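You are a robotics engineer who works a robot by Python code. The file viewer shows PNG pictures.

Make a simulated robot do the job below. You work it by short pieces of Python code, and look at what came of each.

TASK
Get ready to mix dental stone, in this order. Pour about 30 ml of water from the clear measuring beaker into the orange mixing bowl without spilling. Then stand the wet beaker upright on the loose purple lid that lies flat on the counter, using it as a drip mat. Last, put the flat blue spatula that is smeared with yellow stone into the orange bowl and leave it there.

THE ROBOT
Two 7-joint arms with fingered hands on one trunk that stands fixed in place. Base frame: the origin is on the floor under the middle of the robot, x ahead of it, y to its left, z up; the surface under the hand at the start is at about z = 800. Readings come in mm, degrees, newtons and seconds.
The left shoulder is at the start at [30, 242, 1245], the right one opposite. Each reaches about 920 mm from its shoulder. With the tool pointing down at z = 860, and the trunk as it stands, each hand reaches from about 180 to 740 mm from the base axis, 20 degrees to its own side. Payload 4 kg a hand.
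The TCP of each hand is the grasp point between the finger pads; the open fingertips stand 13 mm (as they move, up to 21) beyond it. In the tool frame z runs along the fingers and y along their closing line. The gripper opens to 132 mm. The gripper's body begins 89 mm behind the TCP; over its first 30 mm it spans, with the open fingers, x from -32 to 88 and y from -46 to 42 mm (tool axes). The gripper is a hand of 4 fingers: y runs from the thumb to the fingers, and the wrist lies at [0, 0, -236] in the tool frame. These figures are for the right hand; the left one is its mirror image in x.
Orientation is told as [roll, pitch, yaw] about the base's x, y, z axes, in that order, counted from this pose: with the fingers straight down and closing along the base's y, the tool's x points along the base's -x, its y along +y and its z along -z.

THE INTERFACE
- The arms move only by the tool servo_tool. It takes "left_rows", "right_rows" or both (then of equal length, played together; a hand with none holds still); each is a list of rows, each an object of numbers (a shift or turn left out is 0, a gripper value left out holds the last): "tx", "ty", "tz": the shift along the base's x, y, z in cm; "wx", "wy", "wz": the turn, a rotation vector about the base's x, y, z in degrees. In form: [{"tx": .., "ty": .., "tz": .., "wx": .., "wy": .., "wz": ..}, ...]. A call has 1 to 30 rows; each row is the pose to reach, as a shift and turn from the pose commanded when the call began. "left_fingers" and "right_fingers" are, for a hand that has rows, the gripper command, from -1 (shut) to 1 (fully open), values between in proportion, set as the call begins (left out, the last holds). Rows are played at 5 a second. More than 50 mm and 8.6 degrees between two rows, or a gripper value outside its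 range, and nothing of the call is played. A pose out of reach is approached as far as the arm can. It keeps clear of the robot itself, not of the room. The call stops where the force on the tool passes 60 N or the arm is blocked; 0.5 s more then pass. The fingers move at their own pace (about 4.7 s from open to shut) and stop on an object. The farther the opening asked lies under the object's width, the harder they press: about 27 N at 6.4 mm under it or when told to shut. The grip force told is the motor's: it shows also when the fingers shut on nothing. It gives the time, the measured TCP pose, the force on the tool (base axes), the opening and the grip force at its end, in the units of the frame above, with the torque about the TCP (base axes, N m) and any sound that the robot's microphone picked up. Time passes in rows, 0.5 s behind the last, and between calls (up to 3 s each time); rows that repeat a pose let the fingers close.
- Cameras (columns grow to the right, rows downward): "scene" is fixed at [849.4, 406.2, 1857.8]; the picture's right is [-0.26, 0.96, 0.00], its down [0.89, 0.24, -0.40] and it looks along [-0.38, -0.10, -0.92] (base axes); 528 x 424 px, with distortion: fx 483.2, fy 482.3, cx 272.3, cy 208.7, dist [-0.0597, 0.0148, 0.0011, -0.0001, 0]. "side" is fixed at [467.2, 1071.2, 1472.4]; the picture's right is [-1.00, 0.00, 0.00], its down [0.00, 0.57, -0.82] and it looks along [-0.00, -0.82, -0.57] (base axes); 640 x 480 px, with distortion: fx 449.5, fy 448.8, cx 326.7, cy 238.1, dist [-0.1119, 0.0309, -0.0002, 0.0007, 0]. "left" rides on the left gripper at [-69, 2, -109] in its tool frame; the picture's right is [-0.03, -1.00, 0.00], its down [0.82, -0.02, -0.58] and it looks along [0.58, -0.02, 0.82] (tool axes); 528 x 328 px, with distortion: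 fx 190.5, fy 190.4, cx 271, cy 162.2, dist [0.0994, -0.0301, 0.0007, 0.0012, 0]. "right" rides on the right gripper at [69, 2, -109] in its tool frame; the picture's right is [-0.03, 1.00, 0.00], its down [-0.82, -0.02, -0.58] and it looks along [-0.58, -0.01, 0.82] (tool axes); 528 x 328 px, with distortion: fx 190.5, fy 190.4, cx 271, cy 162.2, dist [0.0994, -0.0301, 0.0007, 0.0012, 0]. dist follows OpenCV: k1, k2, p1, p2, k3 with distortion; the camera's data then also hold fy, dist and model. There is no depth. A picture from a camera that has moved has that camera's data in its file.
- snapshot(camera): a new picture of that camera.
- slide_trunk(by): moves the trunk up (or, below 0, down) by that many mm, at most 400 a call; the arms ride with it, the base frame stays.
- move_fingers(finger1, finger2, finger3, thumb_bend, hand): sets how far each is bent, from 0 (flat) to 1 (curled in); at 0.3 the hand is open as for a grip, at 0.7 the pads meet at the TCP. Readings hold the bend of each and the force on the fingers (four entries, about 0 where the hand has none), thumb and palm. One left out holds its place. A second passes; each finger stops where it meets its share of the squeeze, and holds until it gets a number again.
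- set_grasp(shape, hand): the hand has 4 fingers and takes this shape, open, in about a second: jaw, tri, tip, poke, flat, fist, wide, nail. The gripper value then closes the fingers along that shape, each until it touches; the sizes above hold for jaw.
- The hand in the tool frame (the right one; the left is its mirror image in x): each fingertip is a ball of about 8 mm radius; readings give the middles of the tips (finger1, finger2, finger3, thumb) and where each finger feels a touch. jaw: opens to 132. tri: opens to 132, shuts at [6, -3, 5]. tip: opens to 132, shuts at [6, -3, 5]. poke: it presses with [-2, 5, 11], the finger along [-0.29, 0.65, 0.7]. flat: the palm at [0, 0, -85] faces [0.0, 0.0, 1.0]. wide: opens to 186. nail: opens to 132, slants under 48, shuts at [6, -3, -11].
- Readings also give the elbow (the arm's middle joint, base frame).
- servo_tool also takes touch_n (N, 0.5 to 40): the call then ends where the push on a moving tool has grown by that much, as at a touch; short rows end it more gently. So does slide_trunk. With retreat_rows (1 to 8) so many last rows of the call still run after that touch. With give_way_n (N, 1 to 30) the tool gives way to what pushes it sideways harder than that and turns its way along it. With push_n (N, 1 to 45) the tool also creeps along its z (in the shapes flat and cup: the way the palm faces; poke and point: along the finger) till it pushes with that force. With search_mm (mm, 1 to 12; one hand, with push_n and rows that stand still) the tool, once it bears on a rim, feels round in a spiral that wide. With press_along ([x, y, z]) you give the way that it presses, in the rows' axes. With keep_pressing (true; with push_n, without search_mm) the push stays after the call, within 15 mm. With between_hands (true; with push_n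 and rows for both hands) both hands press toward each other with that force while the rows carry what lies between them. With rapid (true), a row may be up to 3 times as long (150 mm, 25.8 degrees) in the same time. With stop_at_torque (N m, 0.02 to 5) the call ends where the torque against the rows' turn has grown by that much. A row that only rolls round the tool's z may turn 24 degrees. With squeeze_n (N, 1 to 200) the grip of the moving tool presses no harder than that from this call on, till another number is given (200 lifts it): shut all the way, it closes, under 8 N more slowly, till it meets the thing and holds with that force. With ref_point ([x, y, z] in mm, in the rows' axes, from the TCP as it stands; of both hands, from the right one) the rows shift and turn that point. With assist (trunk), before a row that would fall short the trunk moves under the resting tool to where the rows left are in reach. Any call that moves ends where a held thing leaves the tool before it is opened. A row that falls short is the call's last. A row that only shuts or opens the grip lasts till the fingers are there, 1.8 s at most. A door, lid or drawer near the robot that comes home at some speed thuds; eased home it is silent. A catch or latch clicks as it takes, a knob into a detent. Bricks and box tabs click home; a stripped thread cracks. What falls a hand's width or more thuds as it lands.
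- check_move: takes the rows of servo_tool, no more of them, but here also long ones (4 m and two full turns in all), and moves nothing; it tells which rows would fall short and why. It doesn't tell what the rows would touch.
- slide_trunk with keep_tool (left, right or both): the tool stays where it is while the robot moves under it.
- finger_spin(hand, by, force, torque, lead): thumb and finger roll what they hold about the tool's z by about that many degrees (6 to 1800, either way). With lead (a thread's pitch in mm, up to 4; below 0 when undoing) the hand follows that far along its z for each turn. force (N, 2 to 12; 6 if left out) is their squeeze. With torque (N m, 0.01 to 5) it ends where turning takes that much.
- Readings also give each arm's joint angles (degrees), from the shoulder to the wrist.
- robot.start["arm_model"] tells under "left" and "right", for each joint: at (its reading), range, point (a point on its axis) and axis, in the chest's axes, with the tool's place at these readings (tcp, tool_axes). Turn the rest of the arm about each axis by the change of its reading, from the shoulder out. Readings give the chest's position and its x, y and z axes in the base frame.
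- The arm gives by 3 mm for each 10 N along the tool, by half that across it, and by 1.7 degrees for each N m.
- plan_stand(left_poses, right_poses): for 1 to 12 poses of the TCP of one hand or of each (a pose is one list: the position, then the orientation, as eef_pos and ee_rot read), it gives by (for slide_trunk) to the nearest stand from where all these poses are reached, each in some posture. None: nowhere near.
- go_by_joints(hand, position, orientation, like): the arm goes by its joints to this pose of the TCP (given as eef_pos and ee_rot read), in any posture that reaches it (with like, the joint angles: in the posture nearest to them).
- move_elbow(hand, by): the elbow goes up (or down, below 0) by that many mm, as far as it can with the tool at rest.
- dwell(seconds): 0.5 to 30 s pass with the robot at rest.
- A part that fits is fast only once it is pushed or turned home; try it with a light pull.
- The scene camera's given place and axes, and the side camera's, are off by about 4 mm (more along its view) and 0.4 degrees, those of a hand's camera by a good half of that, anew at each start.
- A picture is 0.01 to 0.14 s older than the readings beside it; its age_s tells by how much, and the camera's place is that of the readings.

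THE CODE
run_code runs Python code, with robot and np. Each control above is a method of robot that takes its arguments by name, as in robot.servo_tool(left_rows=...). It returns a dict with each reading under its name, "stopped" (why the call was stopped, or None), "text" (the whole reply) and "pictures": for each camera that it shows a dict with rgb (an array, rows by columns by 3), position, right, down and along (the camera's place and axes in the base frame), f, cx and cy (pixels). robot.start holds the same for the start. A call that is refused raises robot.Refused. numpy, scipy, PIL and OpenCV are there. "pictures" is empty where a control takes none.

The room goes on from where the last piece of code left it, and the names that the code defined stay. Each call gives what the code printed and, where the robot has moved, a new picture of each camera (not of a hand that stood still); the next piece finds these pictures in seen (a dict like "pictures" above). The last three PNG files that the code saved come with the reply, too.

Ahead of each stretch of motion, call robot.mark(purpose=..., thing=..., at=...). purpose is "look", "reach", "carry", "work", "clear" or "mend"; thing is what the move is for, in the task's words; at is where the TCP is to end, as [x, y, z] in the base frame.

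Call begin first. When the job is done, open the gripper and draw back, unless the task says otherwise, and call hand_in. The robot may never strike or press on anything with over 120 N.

Request:
begin()

```text
The code runs in /workdir/runs/start0.
t: 0.0
left_eef_pos: [319.3, 481.7, 1146.0]
left_ee_rot: [0.1, 0.0, -0.1]
left_ft_force: [-0.1, -0.6, -0.2]
left_wrist_torque: [-0.03, 0.0, 0.0]
left_width: 131.9
left_gripper_force: 0.0
left_shape: jaw
left_bend: [0.3, 0.3, 0.3, 0.3]
left_finger forces: [0.0, 0.1, 0.0, 0.0, 0.0, 0.0]
left_fingertips: [[-18.4, 73.7, 5.3], [17.7, 73.5, 5.1], [18.9, -73.8, 4.5], [-17.9, -73.2, 4.7]]
left_joint angles: [-24.3, 86.6, 53.7, 118.6, -79.1, 115.2, -61.2]
left_elbow: [47.5, 595.8, 1239.4]
right_eef_pos: [537.3, 6.6, 1211.6]
right_ee_rot: [-0.1, 0.1, 0.0]
right_ft_force: [-0.3, -0.2, 0.5]
right_wrist_torque: [0.01, 0.0, -0.03]
right_width: 131.7
right_gripper_force: 0.0
right_shape: jaw
right_bend: [0.3, 0.3, 0.3, 0.3]
right_finger forces: [0.0, 0.0, 0.0, 0.0, 0.0, 0.1]
right_fingertips: [[17.2, 74.1, 5.4], [-18.9, 73.9, 4.6], [-18.0, -74.5, 4.7], [18.0, -73.8, 5.5]]
right_joint angles: [101.1, 4.9, -67.1, 67.0, 89.2, -115.2, -26.2]
right_elbow: [375.5, -242.4, 1310.0]
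trunk travel left (down, up): [-471.0, 285.0]
chest position: [11.2, -0.5, 1244.0]
chest axes: [[0.9992, -0.0002, -0.0391], [0.0002, 1.0, -0.0001], [0.0391, 0.0001, 0.9992]]
at 0 s; pictures: scene, right, left, side
```

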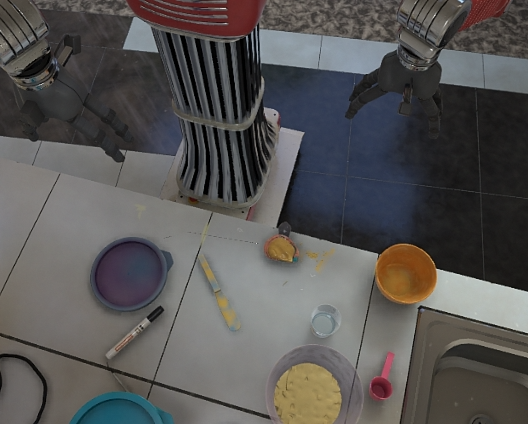

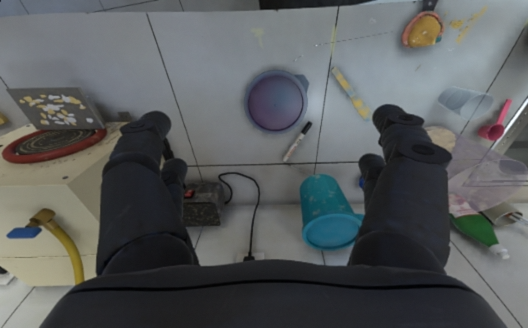

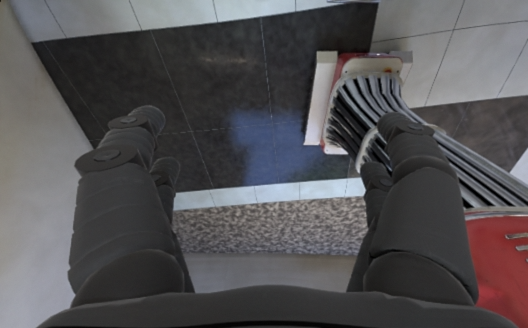

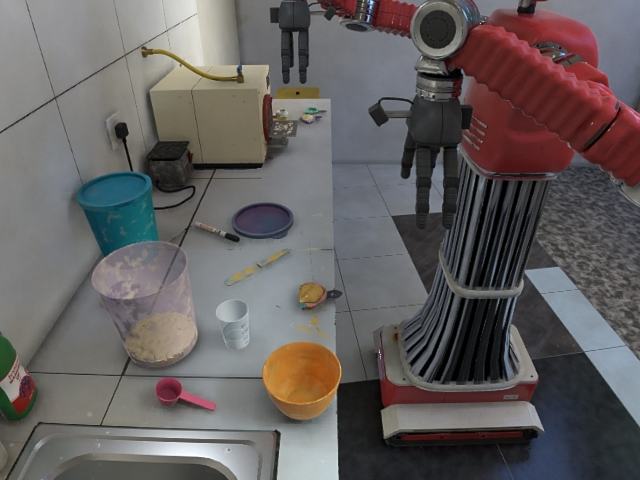

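```python
import cv2, json
from PIL import Image
S=robot.start
print(S.keys())
for k,p in S['pictures'].items():
    print(k,{a:(b if a!='rgb' else b.shape) for a,b in p.items()})
print(json.dumps(S['arm_model']))
def crop(p,box,sc,name):
    im=Image.fromarray(p['rgb']).crop(box); im=im.resize((im.width*sc,im.height*sc),Image.BICUBIC); im.save(name); return im
P0=S['pictures']
crop(P0['scene'],(240,200,460,424),5,'a.png')
crop(P0['side'],(180,230,380,430),5,'b.png')
crop(P0['scene'],(70,200,270,380),5,'c.png')
```

```text
dict_keys(['stopped', 'text', 't', 'left_eef_pos', 'left_ee_rot', 'left_ft_force', 'left_wrist_torque', 'left_width', 'left_gripper_force', 'left_shape', 'left_bend', 'left_finger forces', 'left_fingertips', 'left_joint angles', 'left_elbow', 'right_eef_pos', 'right_ee_rot', 'right_ft_force', 'right_wrist_torque', 'right_width', 'right_gripper_force', 'right_shape', 'right_bend', 'right_finger forces', 'right_fingertips', 'right_joint angles', 'right_elbow', 'trunk travel left (down, up)', 'chest position', 'chest axes', 'pictures', 'arm_model'])
scene {'position': array([ 849.4,  406.2, 1857.8]), 'right': array([-0.2632,  0.9647,  0.    ]), 'down': array([ 0.886 ,  0.2417, -0.3956]), 'along': array([-0.3817, -0.1041, -0.9184]), 'f': 483.2, 'cx': 272.3, 'cy': 208.7, 'fy': 482.3, 'dist': array([-0.0597,  0.0148,  0.0011, -0.0001,  0.    ]), 'model': 'radial', 'age_s': 0.064, 'rgb': (424, 528, 3)}
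right {'position': array([ 468.2,    8.8, 1320.1]), 'right': array([ 2.680e-02,  9.997e-01, -3.000e-04]), 'down': array([ 0.8156, -0.0218,  0.5781]), 'along': array([ 0.5779, -0.0158, -0.8159]), 'f': 190.5, 'cx': 271.0, 'cy': 162.2, 'fy': 190.4, 'dist': array([ 0.0994, -0.0301,  0.0007,  0.0012,  0.    ]), 'model': 'radial', 'age_s': 0.04, 'rgb': (328, 528, 3)}
left {'position': array([ 389.8,  484. , 1256.2]), 'right': array([ 0.0232, -0.9997,  0.001 ]), 'down': array([-0.8152, -0.0183,  0.5789]), 'along': array([-0.5788, -0.0143, -0.8154]), 'f': 190.5, 'cx': 271.0, 'cy': 162.2, 'fy': 190.4, 'dist': array([ 0.0994, -0.0301,  0.0007,  0.0012,  0.    ]), 'model': 'radial', 'age_s': 0.052, 'rgb': (328, 528, 3)}
side {'position': array([ 467.2, 1071.2, 1472.4]), 'right': array([-1.    ,  0.0046,  0.    ]), 'down': array([ 0.0026,  0.5665, -0.824 ]), 'along': array([-0.0038, -0.824 , -0.5665]), 'f': 449.5, 'cx': 326.7, 'cy': 238.1, 'fy': 448.8, 'dist': array([-0.1119,  0.0309, -0.0002,  0.0007,  0.    ]), 'model': 'radial', 'age_s': 0.103, 'rgb': (480, 640, 3)}
{"left": {"at": [-24.32, 86.6, 53.73, 118.6, -79.05, 115.2, -61.25], "range": [[-66.0, 170.0], [-23.0, 147.0], [-147.0, 147.0], [2.0, 144.0], [-164.0, 164.0], [-115.0, 115.0], [-172.0, 172.0]], "point": [[19.0, 170.3, 1.5], [19.0, 242.3, 1.5], [16.4, 348.2, -4.2], [37.2, 596.8, -2.5], [130.4, 579.0, 51.0], [302.6, 482.2, 152.3], [304.7, 482.2, 97.3]], "axis": [[0.0, -1.0, -0.0001], [0.9116, 0.0, -0.4111], [0.0244, -0.9982, 0.0541], [0.4922, -0.0351, -0.8698], [-0.7756, 0.4358, -0.4565], [0.4814, 0.8763, 0.0188], [-0.0391, 0.0001, 0.9992]], "slides": [false, false, false, false, false, false, false], "tcp": [311.8, 482.2, -83.9], "tool_axes": [[-0.9992, 0.0008, -0.0391], [0.0008, 1.0, -0.0001], [0.0391, -0.0001, -0.9992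]]}, "right": {"at": [101.11, 4.89, -67.06, 67.05, 89.18, -115.2, -26.21], "range": [[-66.0, 170.0], [-23.0, 147.0], [-147.0, 147.0], [2.0, 144.0], [-164.0, 164.0], [-115.0, 115.0], [-172.0, 172.0]], "point": [[19.0, -170.5, 1.5], [19.0, -242.5, 1.5], [122.7, -251.5, 21.9], [364.7, -244.3, 81.9], [432.5, -173.0, 128.6], [517.4, 7.1, 226.6], [519.6, 7.1, 171.6]], "axis": [[0.0, -1.0, -0.0001], [0.1934, 0.0001, -0.9811], [0.9775, -0.0853, 0.1927], [-0.2107, -0.3883, 0.8971], [0.3828, 0.8116, 0.4412], [0.8964, -0.4419, 0.0351], [0.0392, 0.0001, -0.9992]], "slides": [false, false, false, false, false, false, false], "tcp": [526.7, 7.2, -9.6], "tool_axes": [[-0.9992, 0.0003, -0.0392], [0.0003, 1.0, 0.0001], [0.0392, 0.0001, -0.9992]]}}
at 0 s; pictures: a.png, b.png, c.png
```

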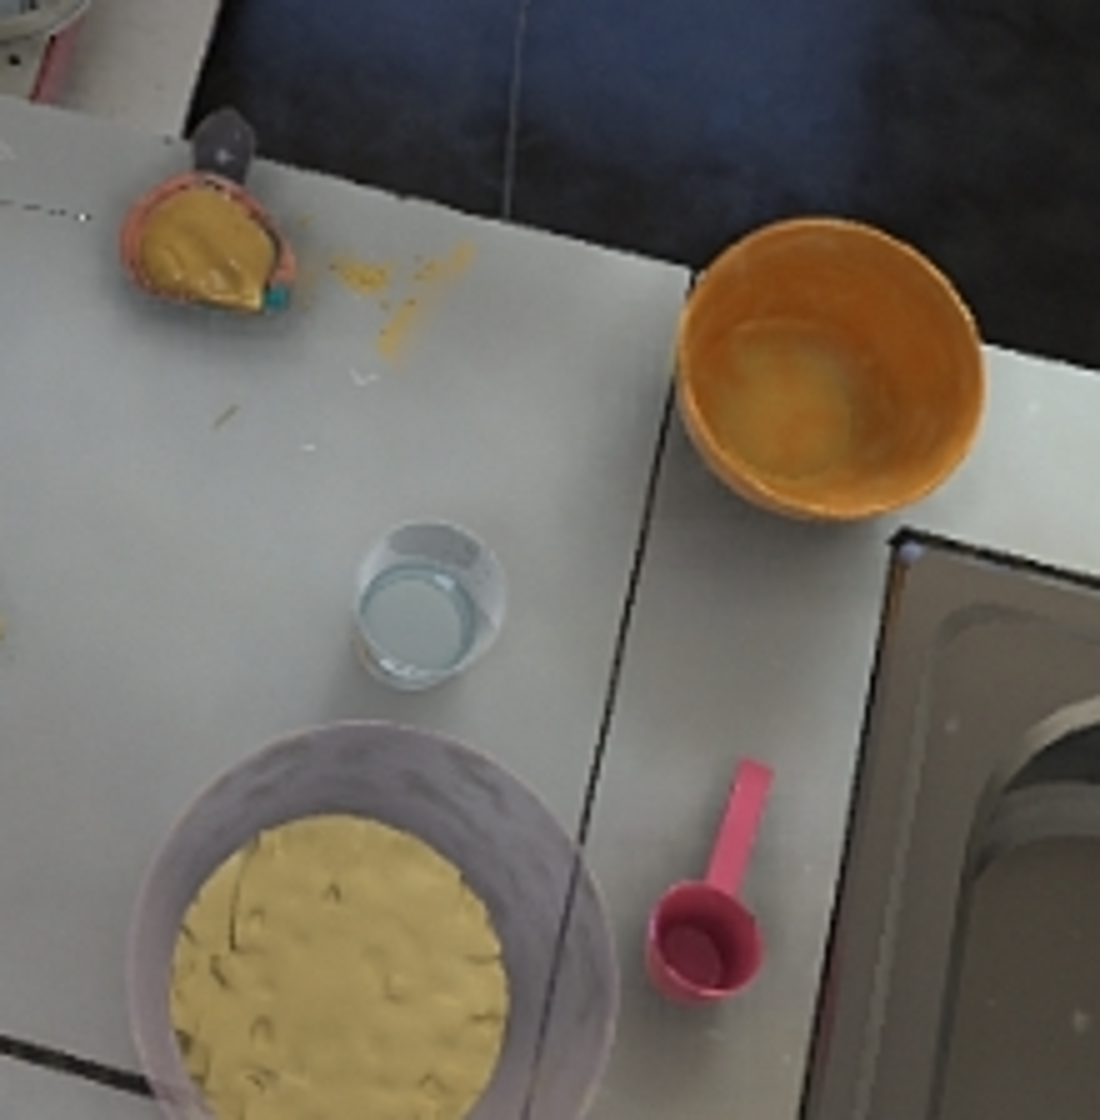

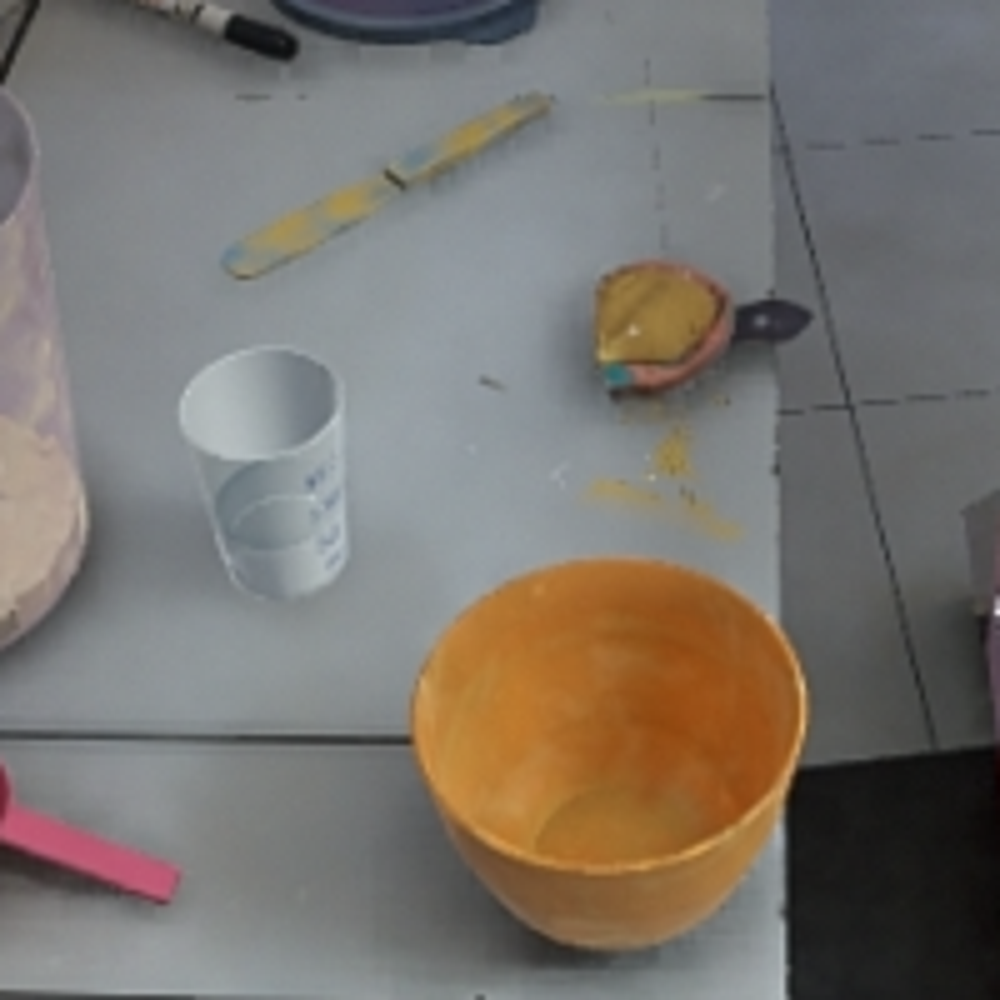

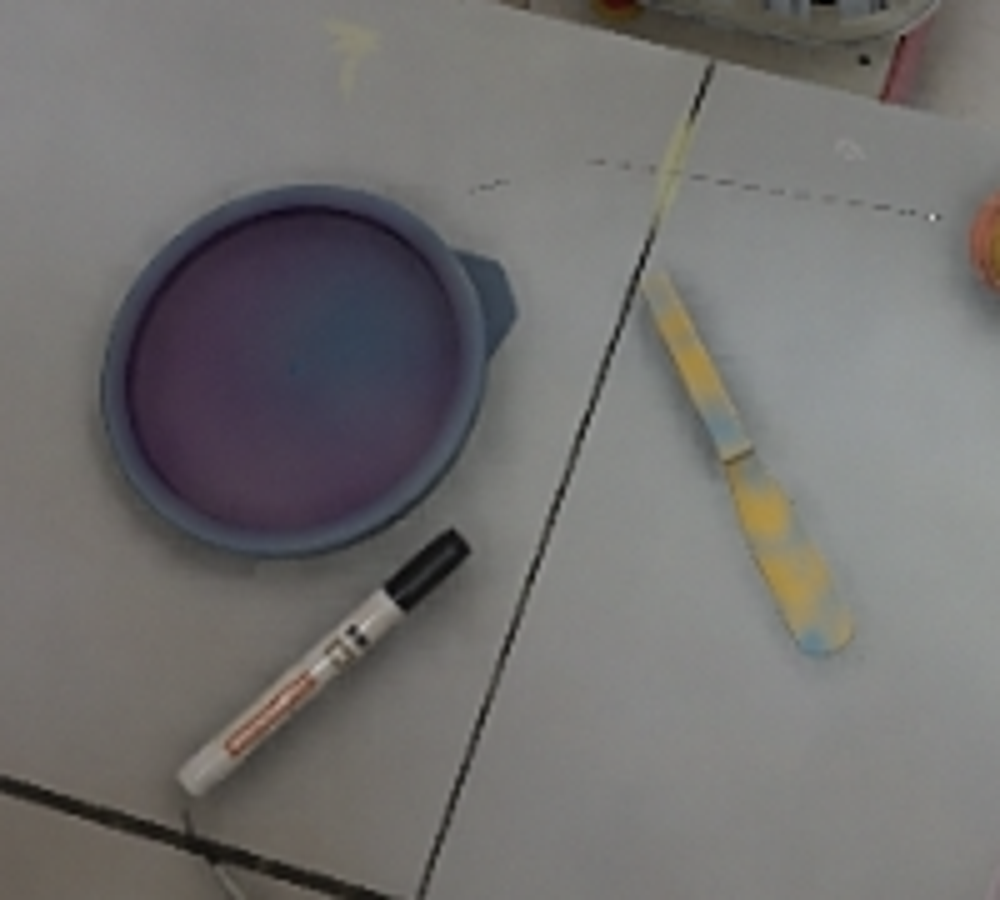

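```python
from scipy.spatial.transform import Rotation as Rot
from scipy.optimize import least_squares
np.set_printoptions(precision=1,suppress=True)
def KM(p): return np.array([[p['f'],0,p['cx']],[0,p.get('fy',p['f']),p['cy']],[0,0,1.]])
def RM(p): return np.array([p['right'],p['down'],p['along']],float)
def ray(p,uv):
    n=cv2.undistortPointsIter(np.array(uv,float).reshape(-1,1,2),KM(p),np.array(p['dist'],float),None,None,(3,100,1e-9)).reshape(-1,2)
    d=np.c_[n,np.ones(len(n))]@RM(p); d/=np.linalg.norm(d,axis=1)[:,None]
    return d if len(d)>1 else d[0]
def proj(p,X):
    X=np.array(X,float).reshape(-1,3); c=(X-p['position'])@RM(p).T
    u=cv2.projectPoints(c,np.zeros(3),np.zeros(3),KM(p),np.array(p['dist'],float))[0].reshape(-1,2)
    return u
def onz(p,uv,z):
    d=np.atleast_2d(ray(p,uv)); t=(z-p['position'][2])/d[:,2]; r=p['position']+d*t[:,None]; return r if len(r)>1 else r[0]
def tri(*obs):
    A=np.zeros((3,3));b=np.zeros(3)
    for p,uv in obs:
        d=ray(p,uv);M=np.eye(3)-np.outer(d,d);A+=M;b+=M@p['position']
    X=np.linalg.solve(A,b)
    return X,[round(float(np.linalg.norm(np.cross(X-p['position'],ray(p,uv)))),1) for p,uv in obs]
def c2(box,sc,uv): return (np.array(uv,float)+.5)/sc-.5+np.array(box[:2])
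A=lambda *uv:c2((240,200),5,uv); B=lambda *uv:c2((180,230),5,uv); C=lambda *uv:c2((70,200),5,uv)
sc_,sd_,rt_=P0['scene'],P0['side'],P0['right']
print('speck',tri((sc_,A(226,415)),(sd_,B(492,382))))
print('white',tri((sc_,A(362,377)),(sd_,B(558,473))))
print('yellow',tri((sc_,A(366,277)),(sd_,B(672,455))))
print('beaker top',tri((sc_,A(432,594)),(sd_,B(262,403))))
print('bowl top',tri((sc_,A(832,362)),(sd_,B(610,712))))
print('spat tip',tri((sc_,C(832,655)),(sd_,B(228,270))))
print('spat step',tri((sc_,C(737,455)),(sd_,B(397,177))))
print('spat end',tri((sc_,C(652,275)),(sd_,B(545,97))))
print('scoop end',tri((sc_,A(757,763)),(sd_,B(174,885))))
crop(P0['scene'],(300,295,350,345),20,'a.png')
crop(P0['side'],(205,293,265,355),16,'b.png')
crop(P0['right'],(425,70,505,135),13,'c.png')
```

```text
speck (array([573. , 359.3, 803. ]), [4.4, 4.4])
white (array([540.7, 414.1, 803.5]), [3.8, 3.8])
yellow (array([494.2, 404.9, 804.4]), [4.2, 4.2])
beaker top (array([645. , 461.1, 887.8]), [3.8, 3.8])
bowl top (array([508. , 601.9, 885.3]), [2.6, 2.6])
spat tip (array([702.3, 284.2, 802.3]), [5.3, 5.3])
spat step (array([630.7, 219. , 805.9]), [4.7, 4.7])
spat end (array([562.5, 157. , 808.7]), [4.1, 4.1])
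scoop end (array([661.8, 614.7, 805.7]), [4.1, 4.1])
at 0 s; pictures: a.png, b.png, c.png
```

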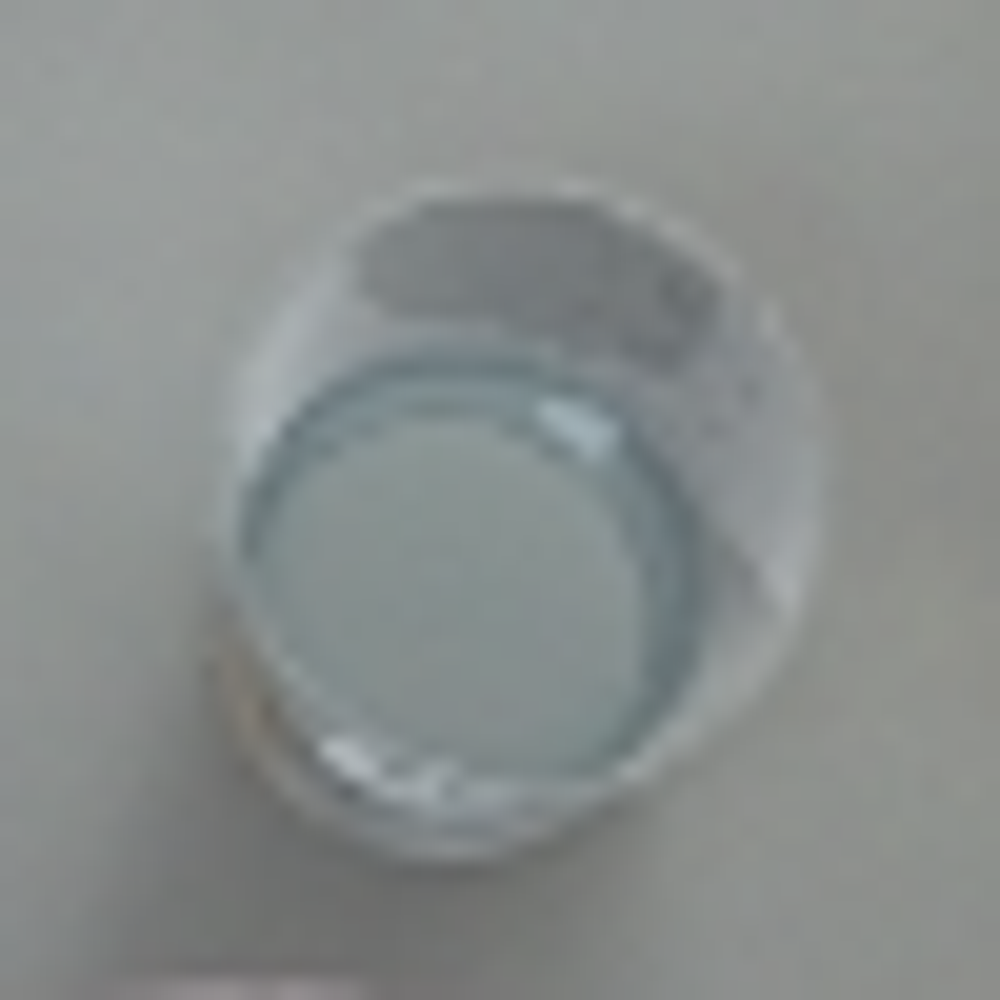

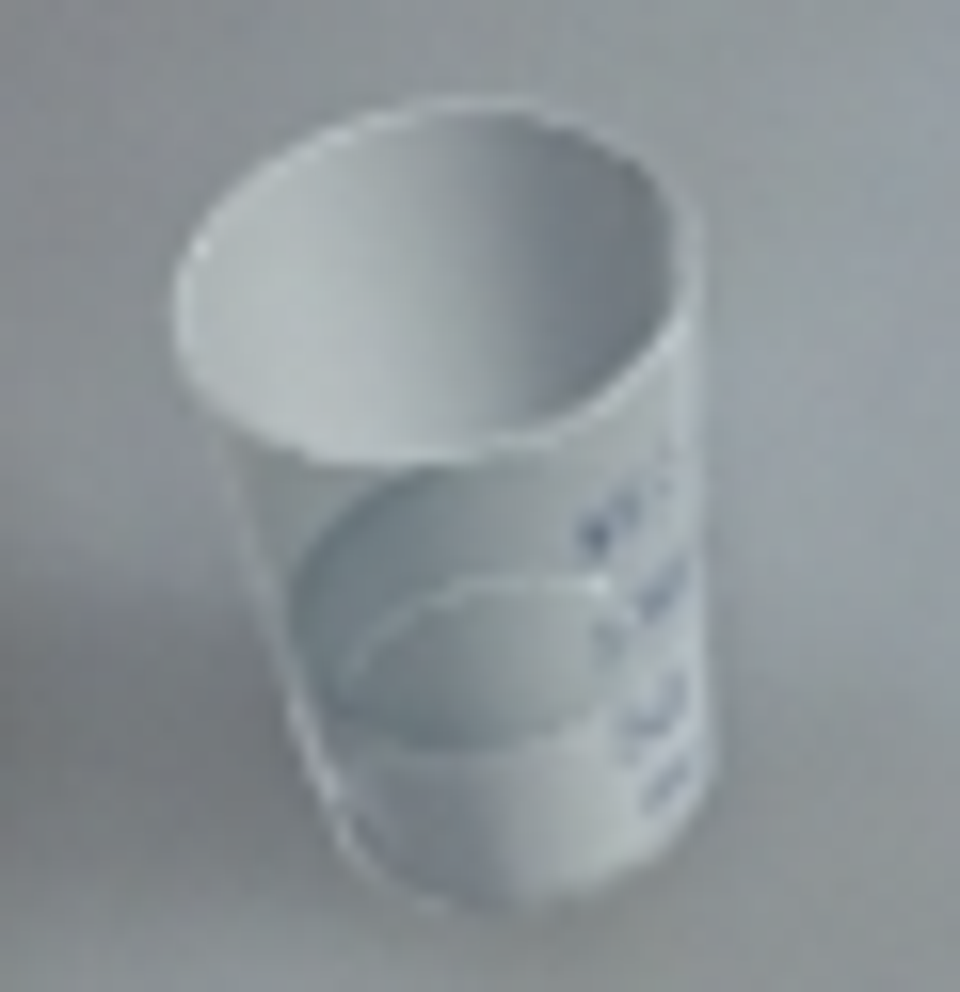

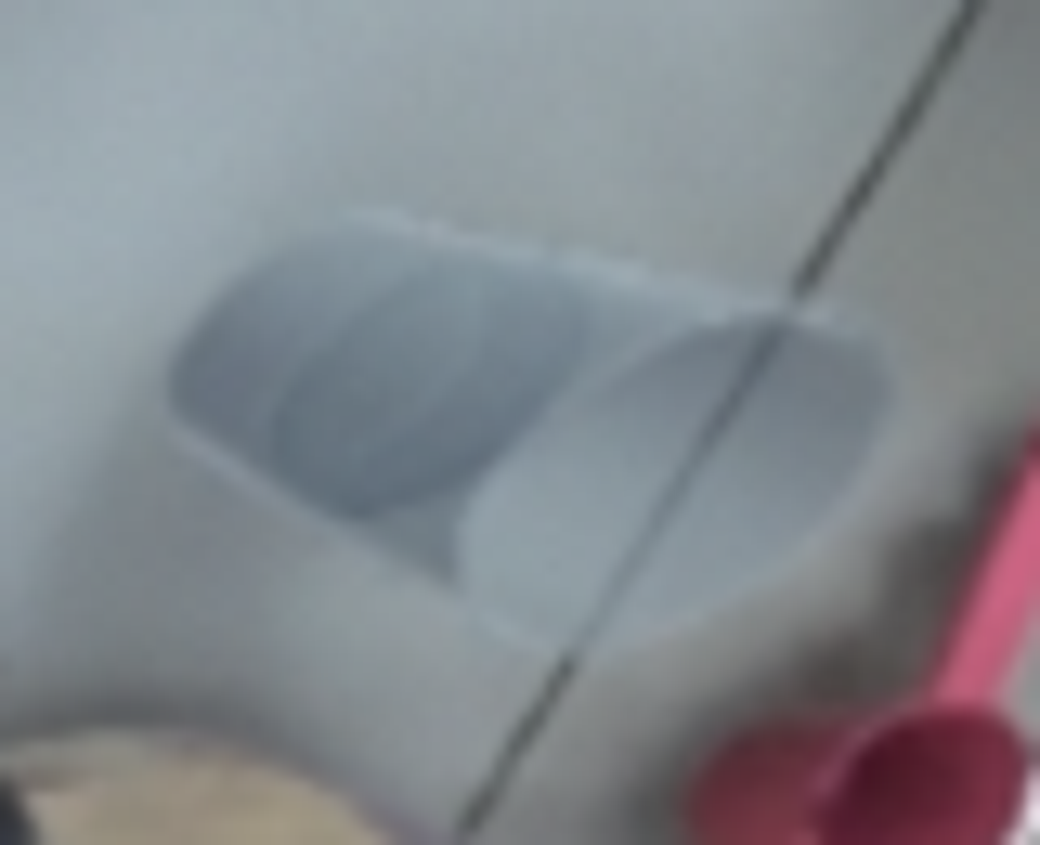

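```python
crop(P0['right'],(230,0,528,190),5,'a.png')
crop(P0['side'],(170,160,350,320),7,'b.png')
im=Image.new('RGB',(1600,1000))
a=crop(P0['scene'],(335,40,455,140),6,'t.png'); im.paste(a,(0,0))
a=crop(P0['scene'],(10,80,140,170),6,'t.png'); im.paste(a,(760,0))
a=crop(P0['side'],(390,170,470,235),6,'t.png'); im.paste(a,(0,610))
a=crop(P0['side'],(265,30,325,95),6,'t.png'); im.paste(a,(760,610))
im.save('c.png')
import os; os.remove('t.png')
```

```text
at 0 s; pictures: a.png, b.png, c.png
```

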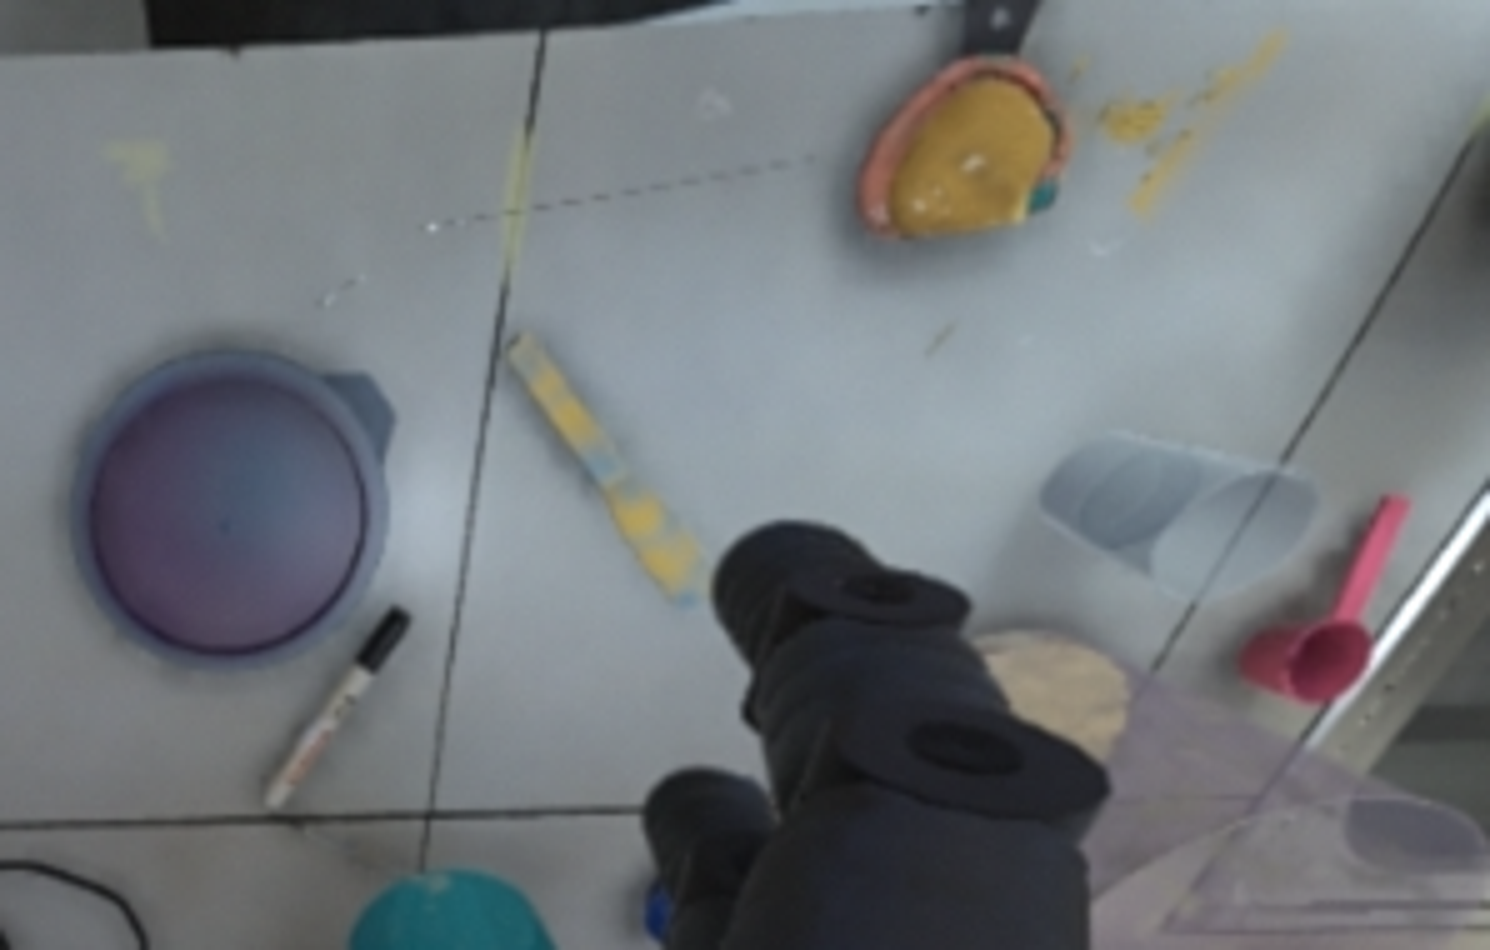

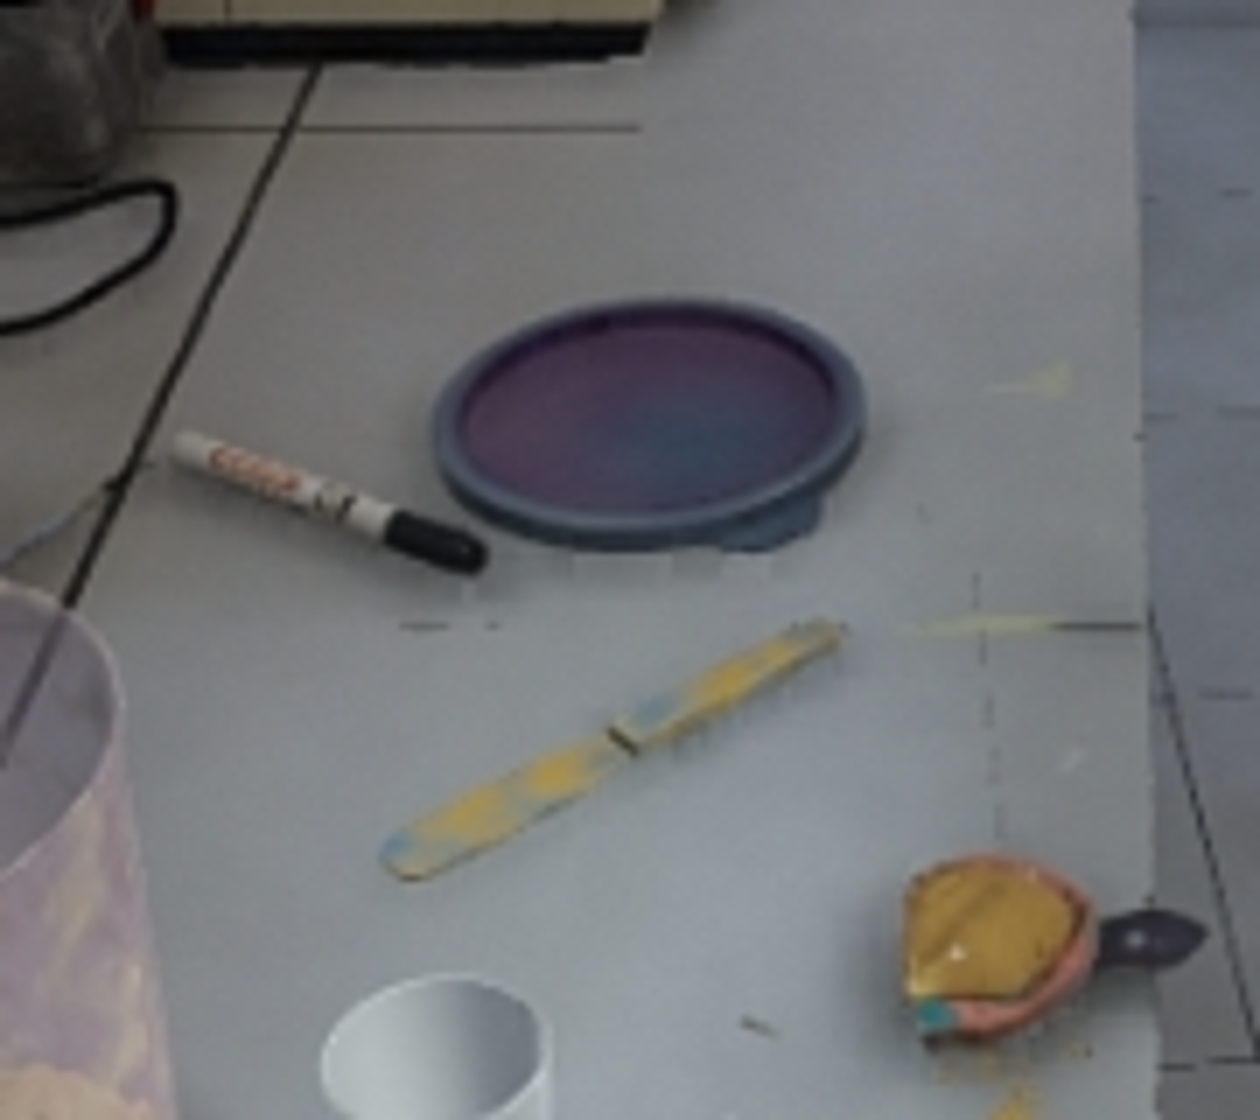

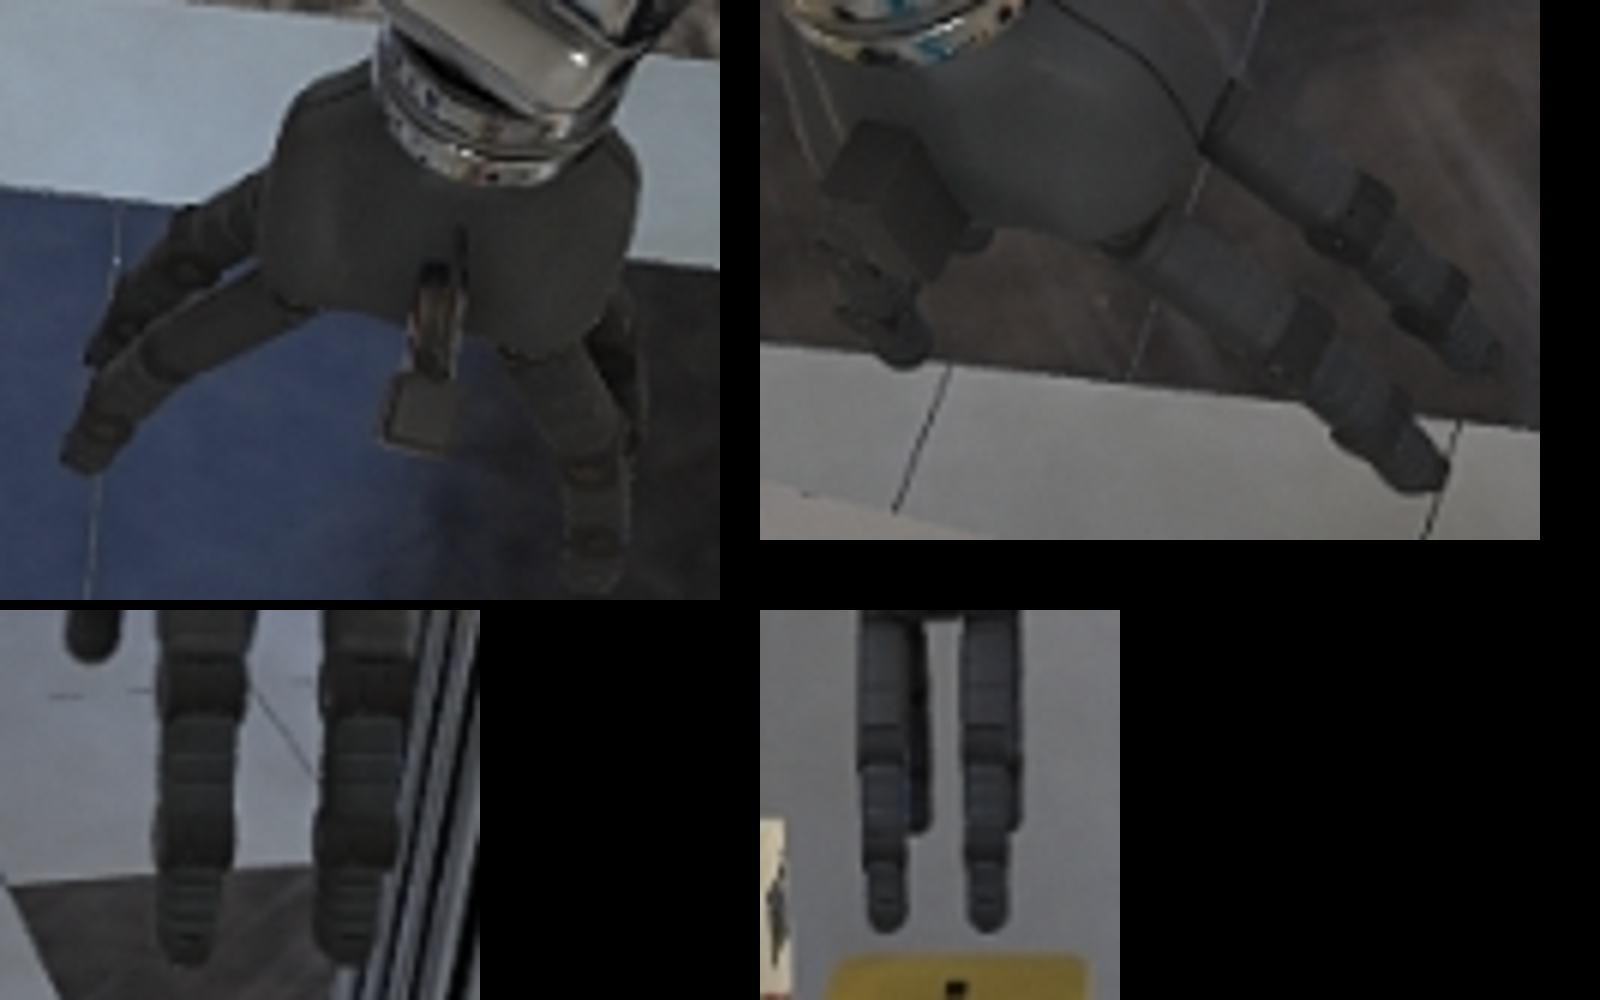

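```python
R0=np.diag([-1.,1,-1])
def Rof(rpy): return Rot.from_euler('xyz',rpy,degrees=True).as_matrix()@R0
def rpyof(R): return Rot.from_matrix(R@R0.T).as_euler('xyz',degrees=True)
def tips(r,h): return np.array(r[h+'_eef_pos'])+np.array(r[h+'_fingertips'])@Rof(r[h+'_ee_rot']).T
D=lambda *uv:c2((230,0),5,uv); E=lambda *uv:c2((170,160),7,uv)
feat={ # name:(on counter, obs)
'speck':(1,{'scene':A(226,415),'side':E(757,1026),'right':D(940,340)}),
'white':(1,{'scene':A(364,379),'side':B(557,473),'right':D(1102,250)}),
'yel':(1,{'scene':A(366,277),'side':B(672,455),'right':D(1135,121)}),
'wh2':(1,{'scene':C(849,150),'side':E(1073,759),'right':D(713,103)}),
'cross':(1,{'scene':C(674,173),'side':E(980,625),'right':D(517,212)}),
'ylw':(1,{'scene':C(356,42),'side':E(1052,380),'right':D(143,162)}),
'edge':(1,{'scene':C(712,63),'side':E(1143,626),'right':D(543,31)}),
'grj':(1,{'scene':C(195,843),'side':E(120,484),'right':D(290,820)}),
'lid':(0,{'scene':C(294,367),'side':E(650,416),'right':D(229,512)}),
'teal':(0,{'scene':A(276,297),'side':E(931,1015),'right':D(1042,196)}),
'step':(0,{'scene':C(737,453),'side':E(625,738),'right':D(616,482)}),
'send':(0,{'scene':C(653,274),'side':E(836,624),'right':D(518,342)}),
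'scoop':(0,{'scene':A(757,763),'side':B(174,885),'right':D(1397,497)}),
'cap':(0,{'scene':C(428,570),'side':E(436,544),'right':D(384,639)}),
}
Lp=np.array(S['left_eef_pos']);Rp=np.array(S['right_eef_pos'])
known=[('side',Lp+[18,74,-5],c2((390,170),6,(187,938-610))),('side',Lp+[-18,74,-5],c2((390,170),6,(343,938-610))),('side',Lp+[18,-74,-5],c2((390,170),6,(92,637-610))),
('side',Rp+[18,74,-5],c2((265,30),6,(887-760,913-610))),('side',Rp+[-18,74,-5],c2((265,30),6,(989-760,913-610))),
('scene',Lp+[18,-74,-5],c2((335,40),6,(86,451))),('scene',Lp+[18,74,-5],c2((335,40),6,(590,568))),('scene',Rp+[18,74,-5],c2((10,80),6,(1420-760,468))),('scene',Rp+[-18,74,-5],c2((10,80),6,(1477-760,349)))]
for c,X,uv in known: print(c,proj(P0[c],X)[0]-uv)
def adj(p,v):
    q=dict(p);Rr=Rot.from_rotvec(np.radians(v[3:6])).as_matrix()
    q['position']=p['position']+v[:3]
    M=RM(p);U,_,Vt=np.linalg.svd(M);M=U@Vt
    for k,m in zip(('right','down','along'),M): q[k]=Rr@m
    return q
cams=['scene','side','right'];names=list(feat)
X0=np.array([tri(*[(P0[c],u) for c,u in feat[n][1].items()])[0] for n in names])
def res(v):
    Q={c:adj(P0[c],v[6*i:6*i+6]) for i,c in enumerate(cams)};zc=v[18];X=v[19:].reshape(-1,3);r=[]
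    for i,c in enumerate(cams):
        s=.6 if c=='right' else 1
        r+=list(v[6*i:6*i+3]/(3.5*s))+list(v[6*i+3:6*i+6]/(.3*s))
    r.append((zc-800)/4)
    for n,x in zip(names,X):
        if feat[n][0]: r.append((x[2]-zc)/.3)
        for c,u in feat[n][1].items(): r+=list((proj(Q[c],x)[0]-u)/.4)
    for c,x,u in known: r+=list((proj(Q[c],x)[0]-u)/(.6 if c=='side' else 1))
    return np.array(r)
sol=least_squares(res,np.r_[np.zeros(18),800,X0.ravel()],loss='soft_l1')
V={c:sol.x[6*i:6*i+6] for i,c in enumerate(cams)}
with np.printoptions(precision=2): print(V,sol.x[18],np.sqrt(np.mean(sol.fun**2)))
for n,x in zip(names,sol.x[19:].reshape(-1,3)): print(n,x)
FX=dict(zip(names,sol.x[19:].reshape(-1,3)))
Q0={c:adj(P0[c],V[c]) for c in cams}
for c,X,uv in known: print(c,proj(Q0[c],X)[0]-uv)
```

```text
side [-1.  -0.2]
side [-1.  -0.2]
side [-1.   1.4]
side [-1.5  1.5]
side [-2.   1.4]
scene [ 0.2 -1.5]
scene [-1.1 -2. ]
scene [ 0.1 -1.4]
scene [-0.7 -0.8]
{'scene': array([ 0.73, -0.01, -4.26, -0.09,  0.36,  0.1 ]), 'side': array([-1.11, -1.08,  1.4 ,  0.24,  0.02,  0.27]), 'right': array([ 0.35, -1.08,  7.52,  0.11, -0.05, -0.05])} 800.7196796469739 0.8776992554544781
speck [572.3 358.2 800.7]
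white [539.6 413.3 800.8]
yel [492.2 402.8 800.8]
wh2 [476.  224.5 800.7]
cross [509.8 148.6 800.8]
ylw [485.8 -20.4 800.7]
edge [449.9 148.2 800.7]
grj [849.7  51.5 800.7]
lid [644.7  14.9 806. ]
teal [516.5 367.5 814.3]
step [629.7 219.5 805.5]
send [561.1 156.8 807.8]
scoop [659.5 613.9 802.9]
cap [714.9 105.9 807.4]
side [ 0.  -0.5]
side [-0.  -0.5]
side [0.2 0.7]
side [0.1 0.2]
side [-0.4  0.1]
scene [1.  0.1]
scene [-0.  -0.2]
scene [-0.  -0.2]
scene [-0.7  0.4]
at 0 s; pictures: none, as the robot has not moved
```

```python
def circ(c,r,n=180):
    t=np.linspace(0,2*np.pi,n);return np.c_[c[0]+r*np.cos(t),c[1]+r*np.sin(t),np.full(n,c[2])]
def fitcirc(obs,x0,fixz=None):
    def f(v):
        r=[]
        for p,uvs in obs:
            X=np.atleast_2d(onz(p,uvs,v[2]));r+=list(np.hypot(X[:,0]-v[0],X[:,1]-v[1])-v[3])
        if fixz is not None:r.append((v[2]-fixz)*10)
        return np.array(r)
    s=least_squares(f,x0);return s.x,round(float(np.sqrt(np.mean(s.fun**2))),2)
a=lambda l:[c2((300,295),20,u) for u in l]; b=lambda l:[c2((205,293),16,u) for u in l]; c=lambda l:[c2((425,70),13,u) for u in l]
rim=fitcirc([(Q0['scene'],a([(520,180),(650,205),(770,315),(822,480),(790,620),(700,720),(630,770),(500,790),(330,725),(230,560),(240,390),(330,250),(420,195)])),
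 (Q0['side'],b([(480,102),(600,130),(690,230),(680,320),(600,405),(500,447),(380,460),(260,435),(190,360),(183,300),(205,245),(280,168),(370,122)]))],[645,461,885,30]);print('rim',rim)
wat=fitcirc([(Q0['scene'],a([(450,348),(560,365),(660,450),(705,570),(680,680),(240,550),(275,450),(350,375)])),
 (Q0['side'],b([(290,620),(315,545),(370,495),(430,468),(320,695),(380,735),(470,750),(560,735)]))],[645,461,825,25]);print('water',wat)
print('water r',fitcirc([(Q0['right'],c([(272,440),(300,365),(370,295),(450,255),(585,300),(575,375),(510,450),(430,500),(360,518),(300,495)]))],[645,461,825,25],fixz=wat[0][2]))
bot=fitcirc([(Q0['side'],b([(350,670),(400,620),(460,592),(530,580),(600,583),(710,770),(660,860),(580,900),(480,912),(400,890),(345,840)])),(Q0['scene'],a([(450,862),(340,835),(260,765),(560,835)]))],[645,461,802,22]);print('bot',bot)
bowl=fitcirc([(Q0['scene'],[A(*u) for u in [(820,217),(900,238),(960,295),(984,375),(960,455),(900,500),(840,508),(760,485),(700,425),(679,350),(700,280),(750,235)]]),
(Q0['side'],[B(*u) for u in [(620,557),(720,580),(785,640),(806,715),(780,790),(700,855),(600,873),(500,850),(435,790),(413,715),(440,640),(520,578)]])],[508,601,885,62]);print('bowl',bowl)
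lid=fitcirc([(Q0['scene'],[C(*u) for u in [(310,184),(420,215),(478,290),(486,370),(440,475),(350,540),(250,548),(150,495),(103,400),(120,310),(200,220)]]),
(Q0['side'],[E(*u) for u in [(680,298),(800,325),(865,405),(830,470),(740,515),(620,533),(500,505),(435,435),(470,365),(570,313)]])],[644,15,812,80]);print('lid',lid)
tub=fitcirc([(Q0['scene'],[A(*u) for u in [(360,720),(470,745),(570,835),(617,970),(600,1080),(250,752),(165,845),(127,980),(150,1090)]]),
(Q0['side'],[(152,241),(175,245),(187,259),(178,280),(150,297),(120,300),(98,292),(92,278),(102,260),(125,246)])],[790,480,970,85]);print('tub',tub)
def overlay(p,box,sc,curves,name):
    im=np.array(crop(p,box,sc,name))
    for X,col in curves:
        u=(proj(p,X)-np.array(box[:2])+.5)*sc-.5
        if len(u)==1: cv2.circle(im,tuple(np.round(u[0]).astype(int)),4,col,-1)
        else: cv2.polylines(im,[np.round(u).astype(np.int32)],False,col,1,cv2.LINE_AA)
    Image.fromarray(im).save(name)
cv=[(circ(k[0][:3],k[0][3]),col) for k,col in [(rim,(255,0,0)),(wat,(0,0,255)),(bot,(0,255,0))]]
overlay(Q0['scene'],(300,295,350,345),20,cv,'a.png');overlay(Q0['side'],(205,293,265,355),16,cv,'b.png');overlay(Q0['right'],(425,70,505,135),13,cv,'c.png')
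```

```text
rim (array([643.7, 459.8, 885.8,  30.1]), 0.55)
water (array([644. , 460. , 832.6,  24.6]), 0.29)
water r (array([643.3, 459.9, 832.6,  25. ]), 0.59)
bot (array([642.9, 460.3, 807.9,  26.9]), 0.99)
bowl (array([505.9, 600.1, 886.3,  63.5]), 0.76)
lid (array([643.7,  16.3, 810.8,  85.8]), 0.98)
tub (array([794.5, 463.9, 988.6,  82.9]), 1.05)
at 0 s; pictures: a.png, b.png, c.png
```

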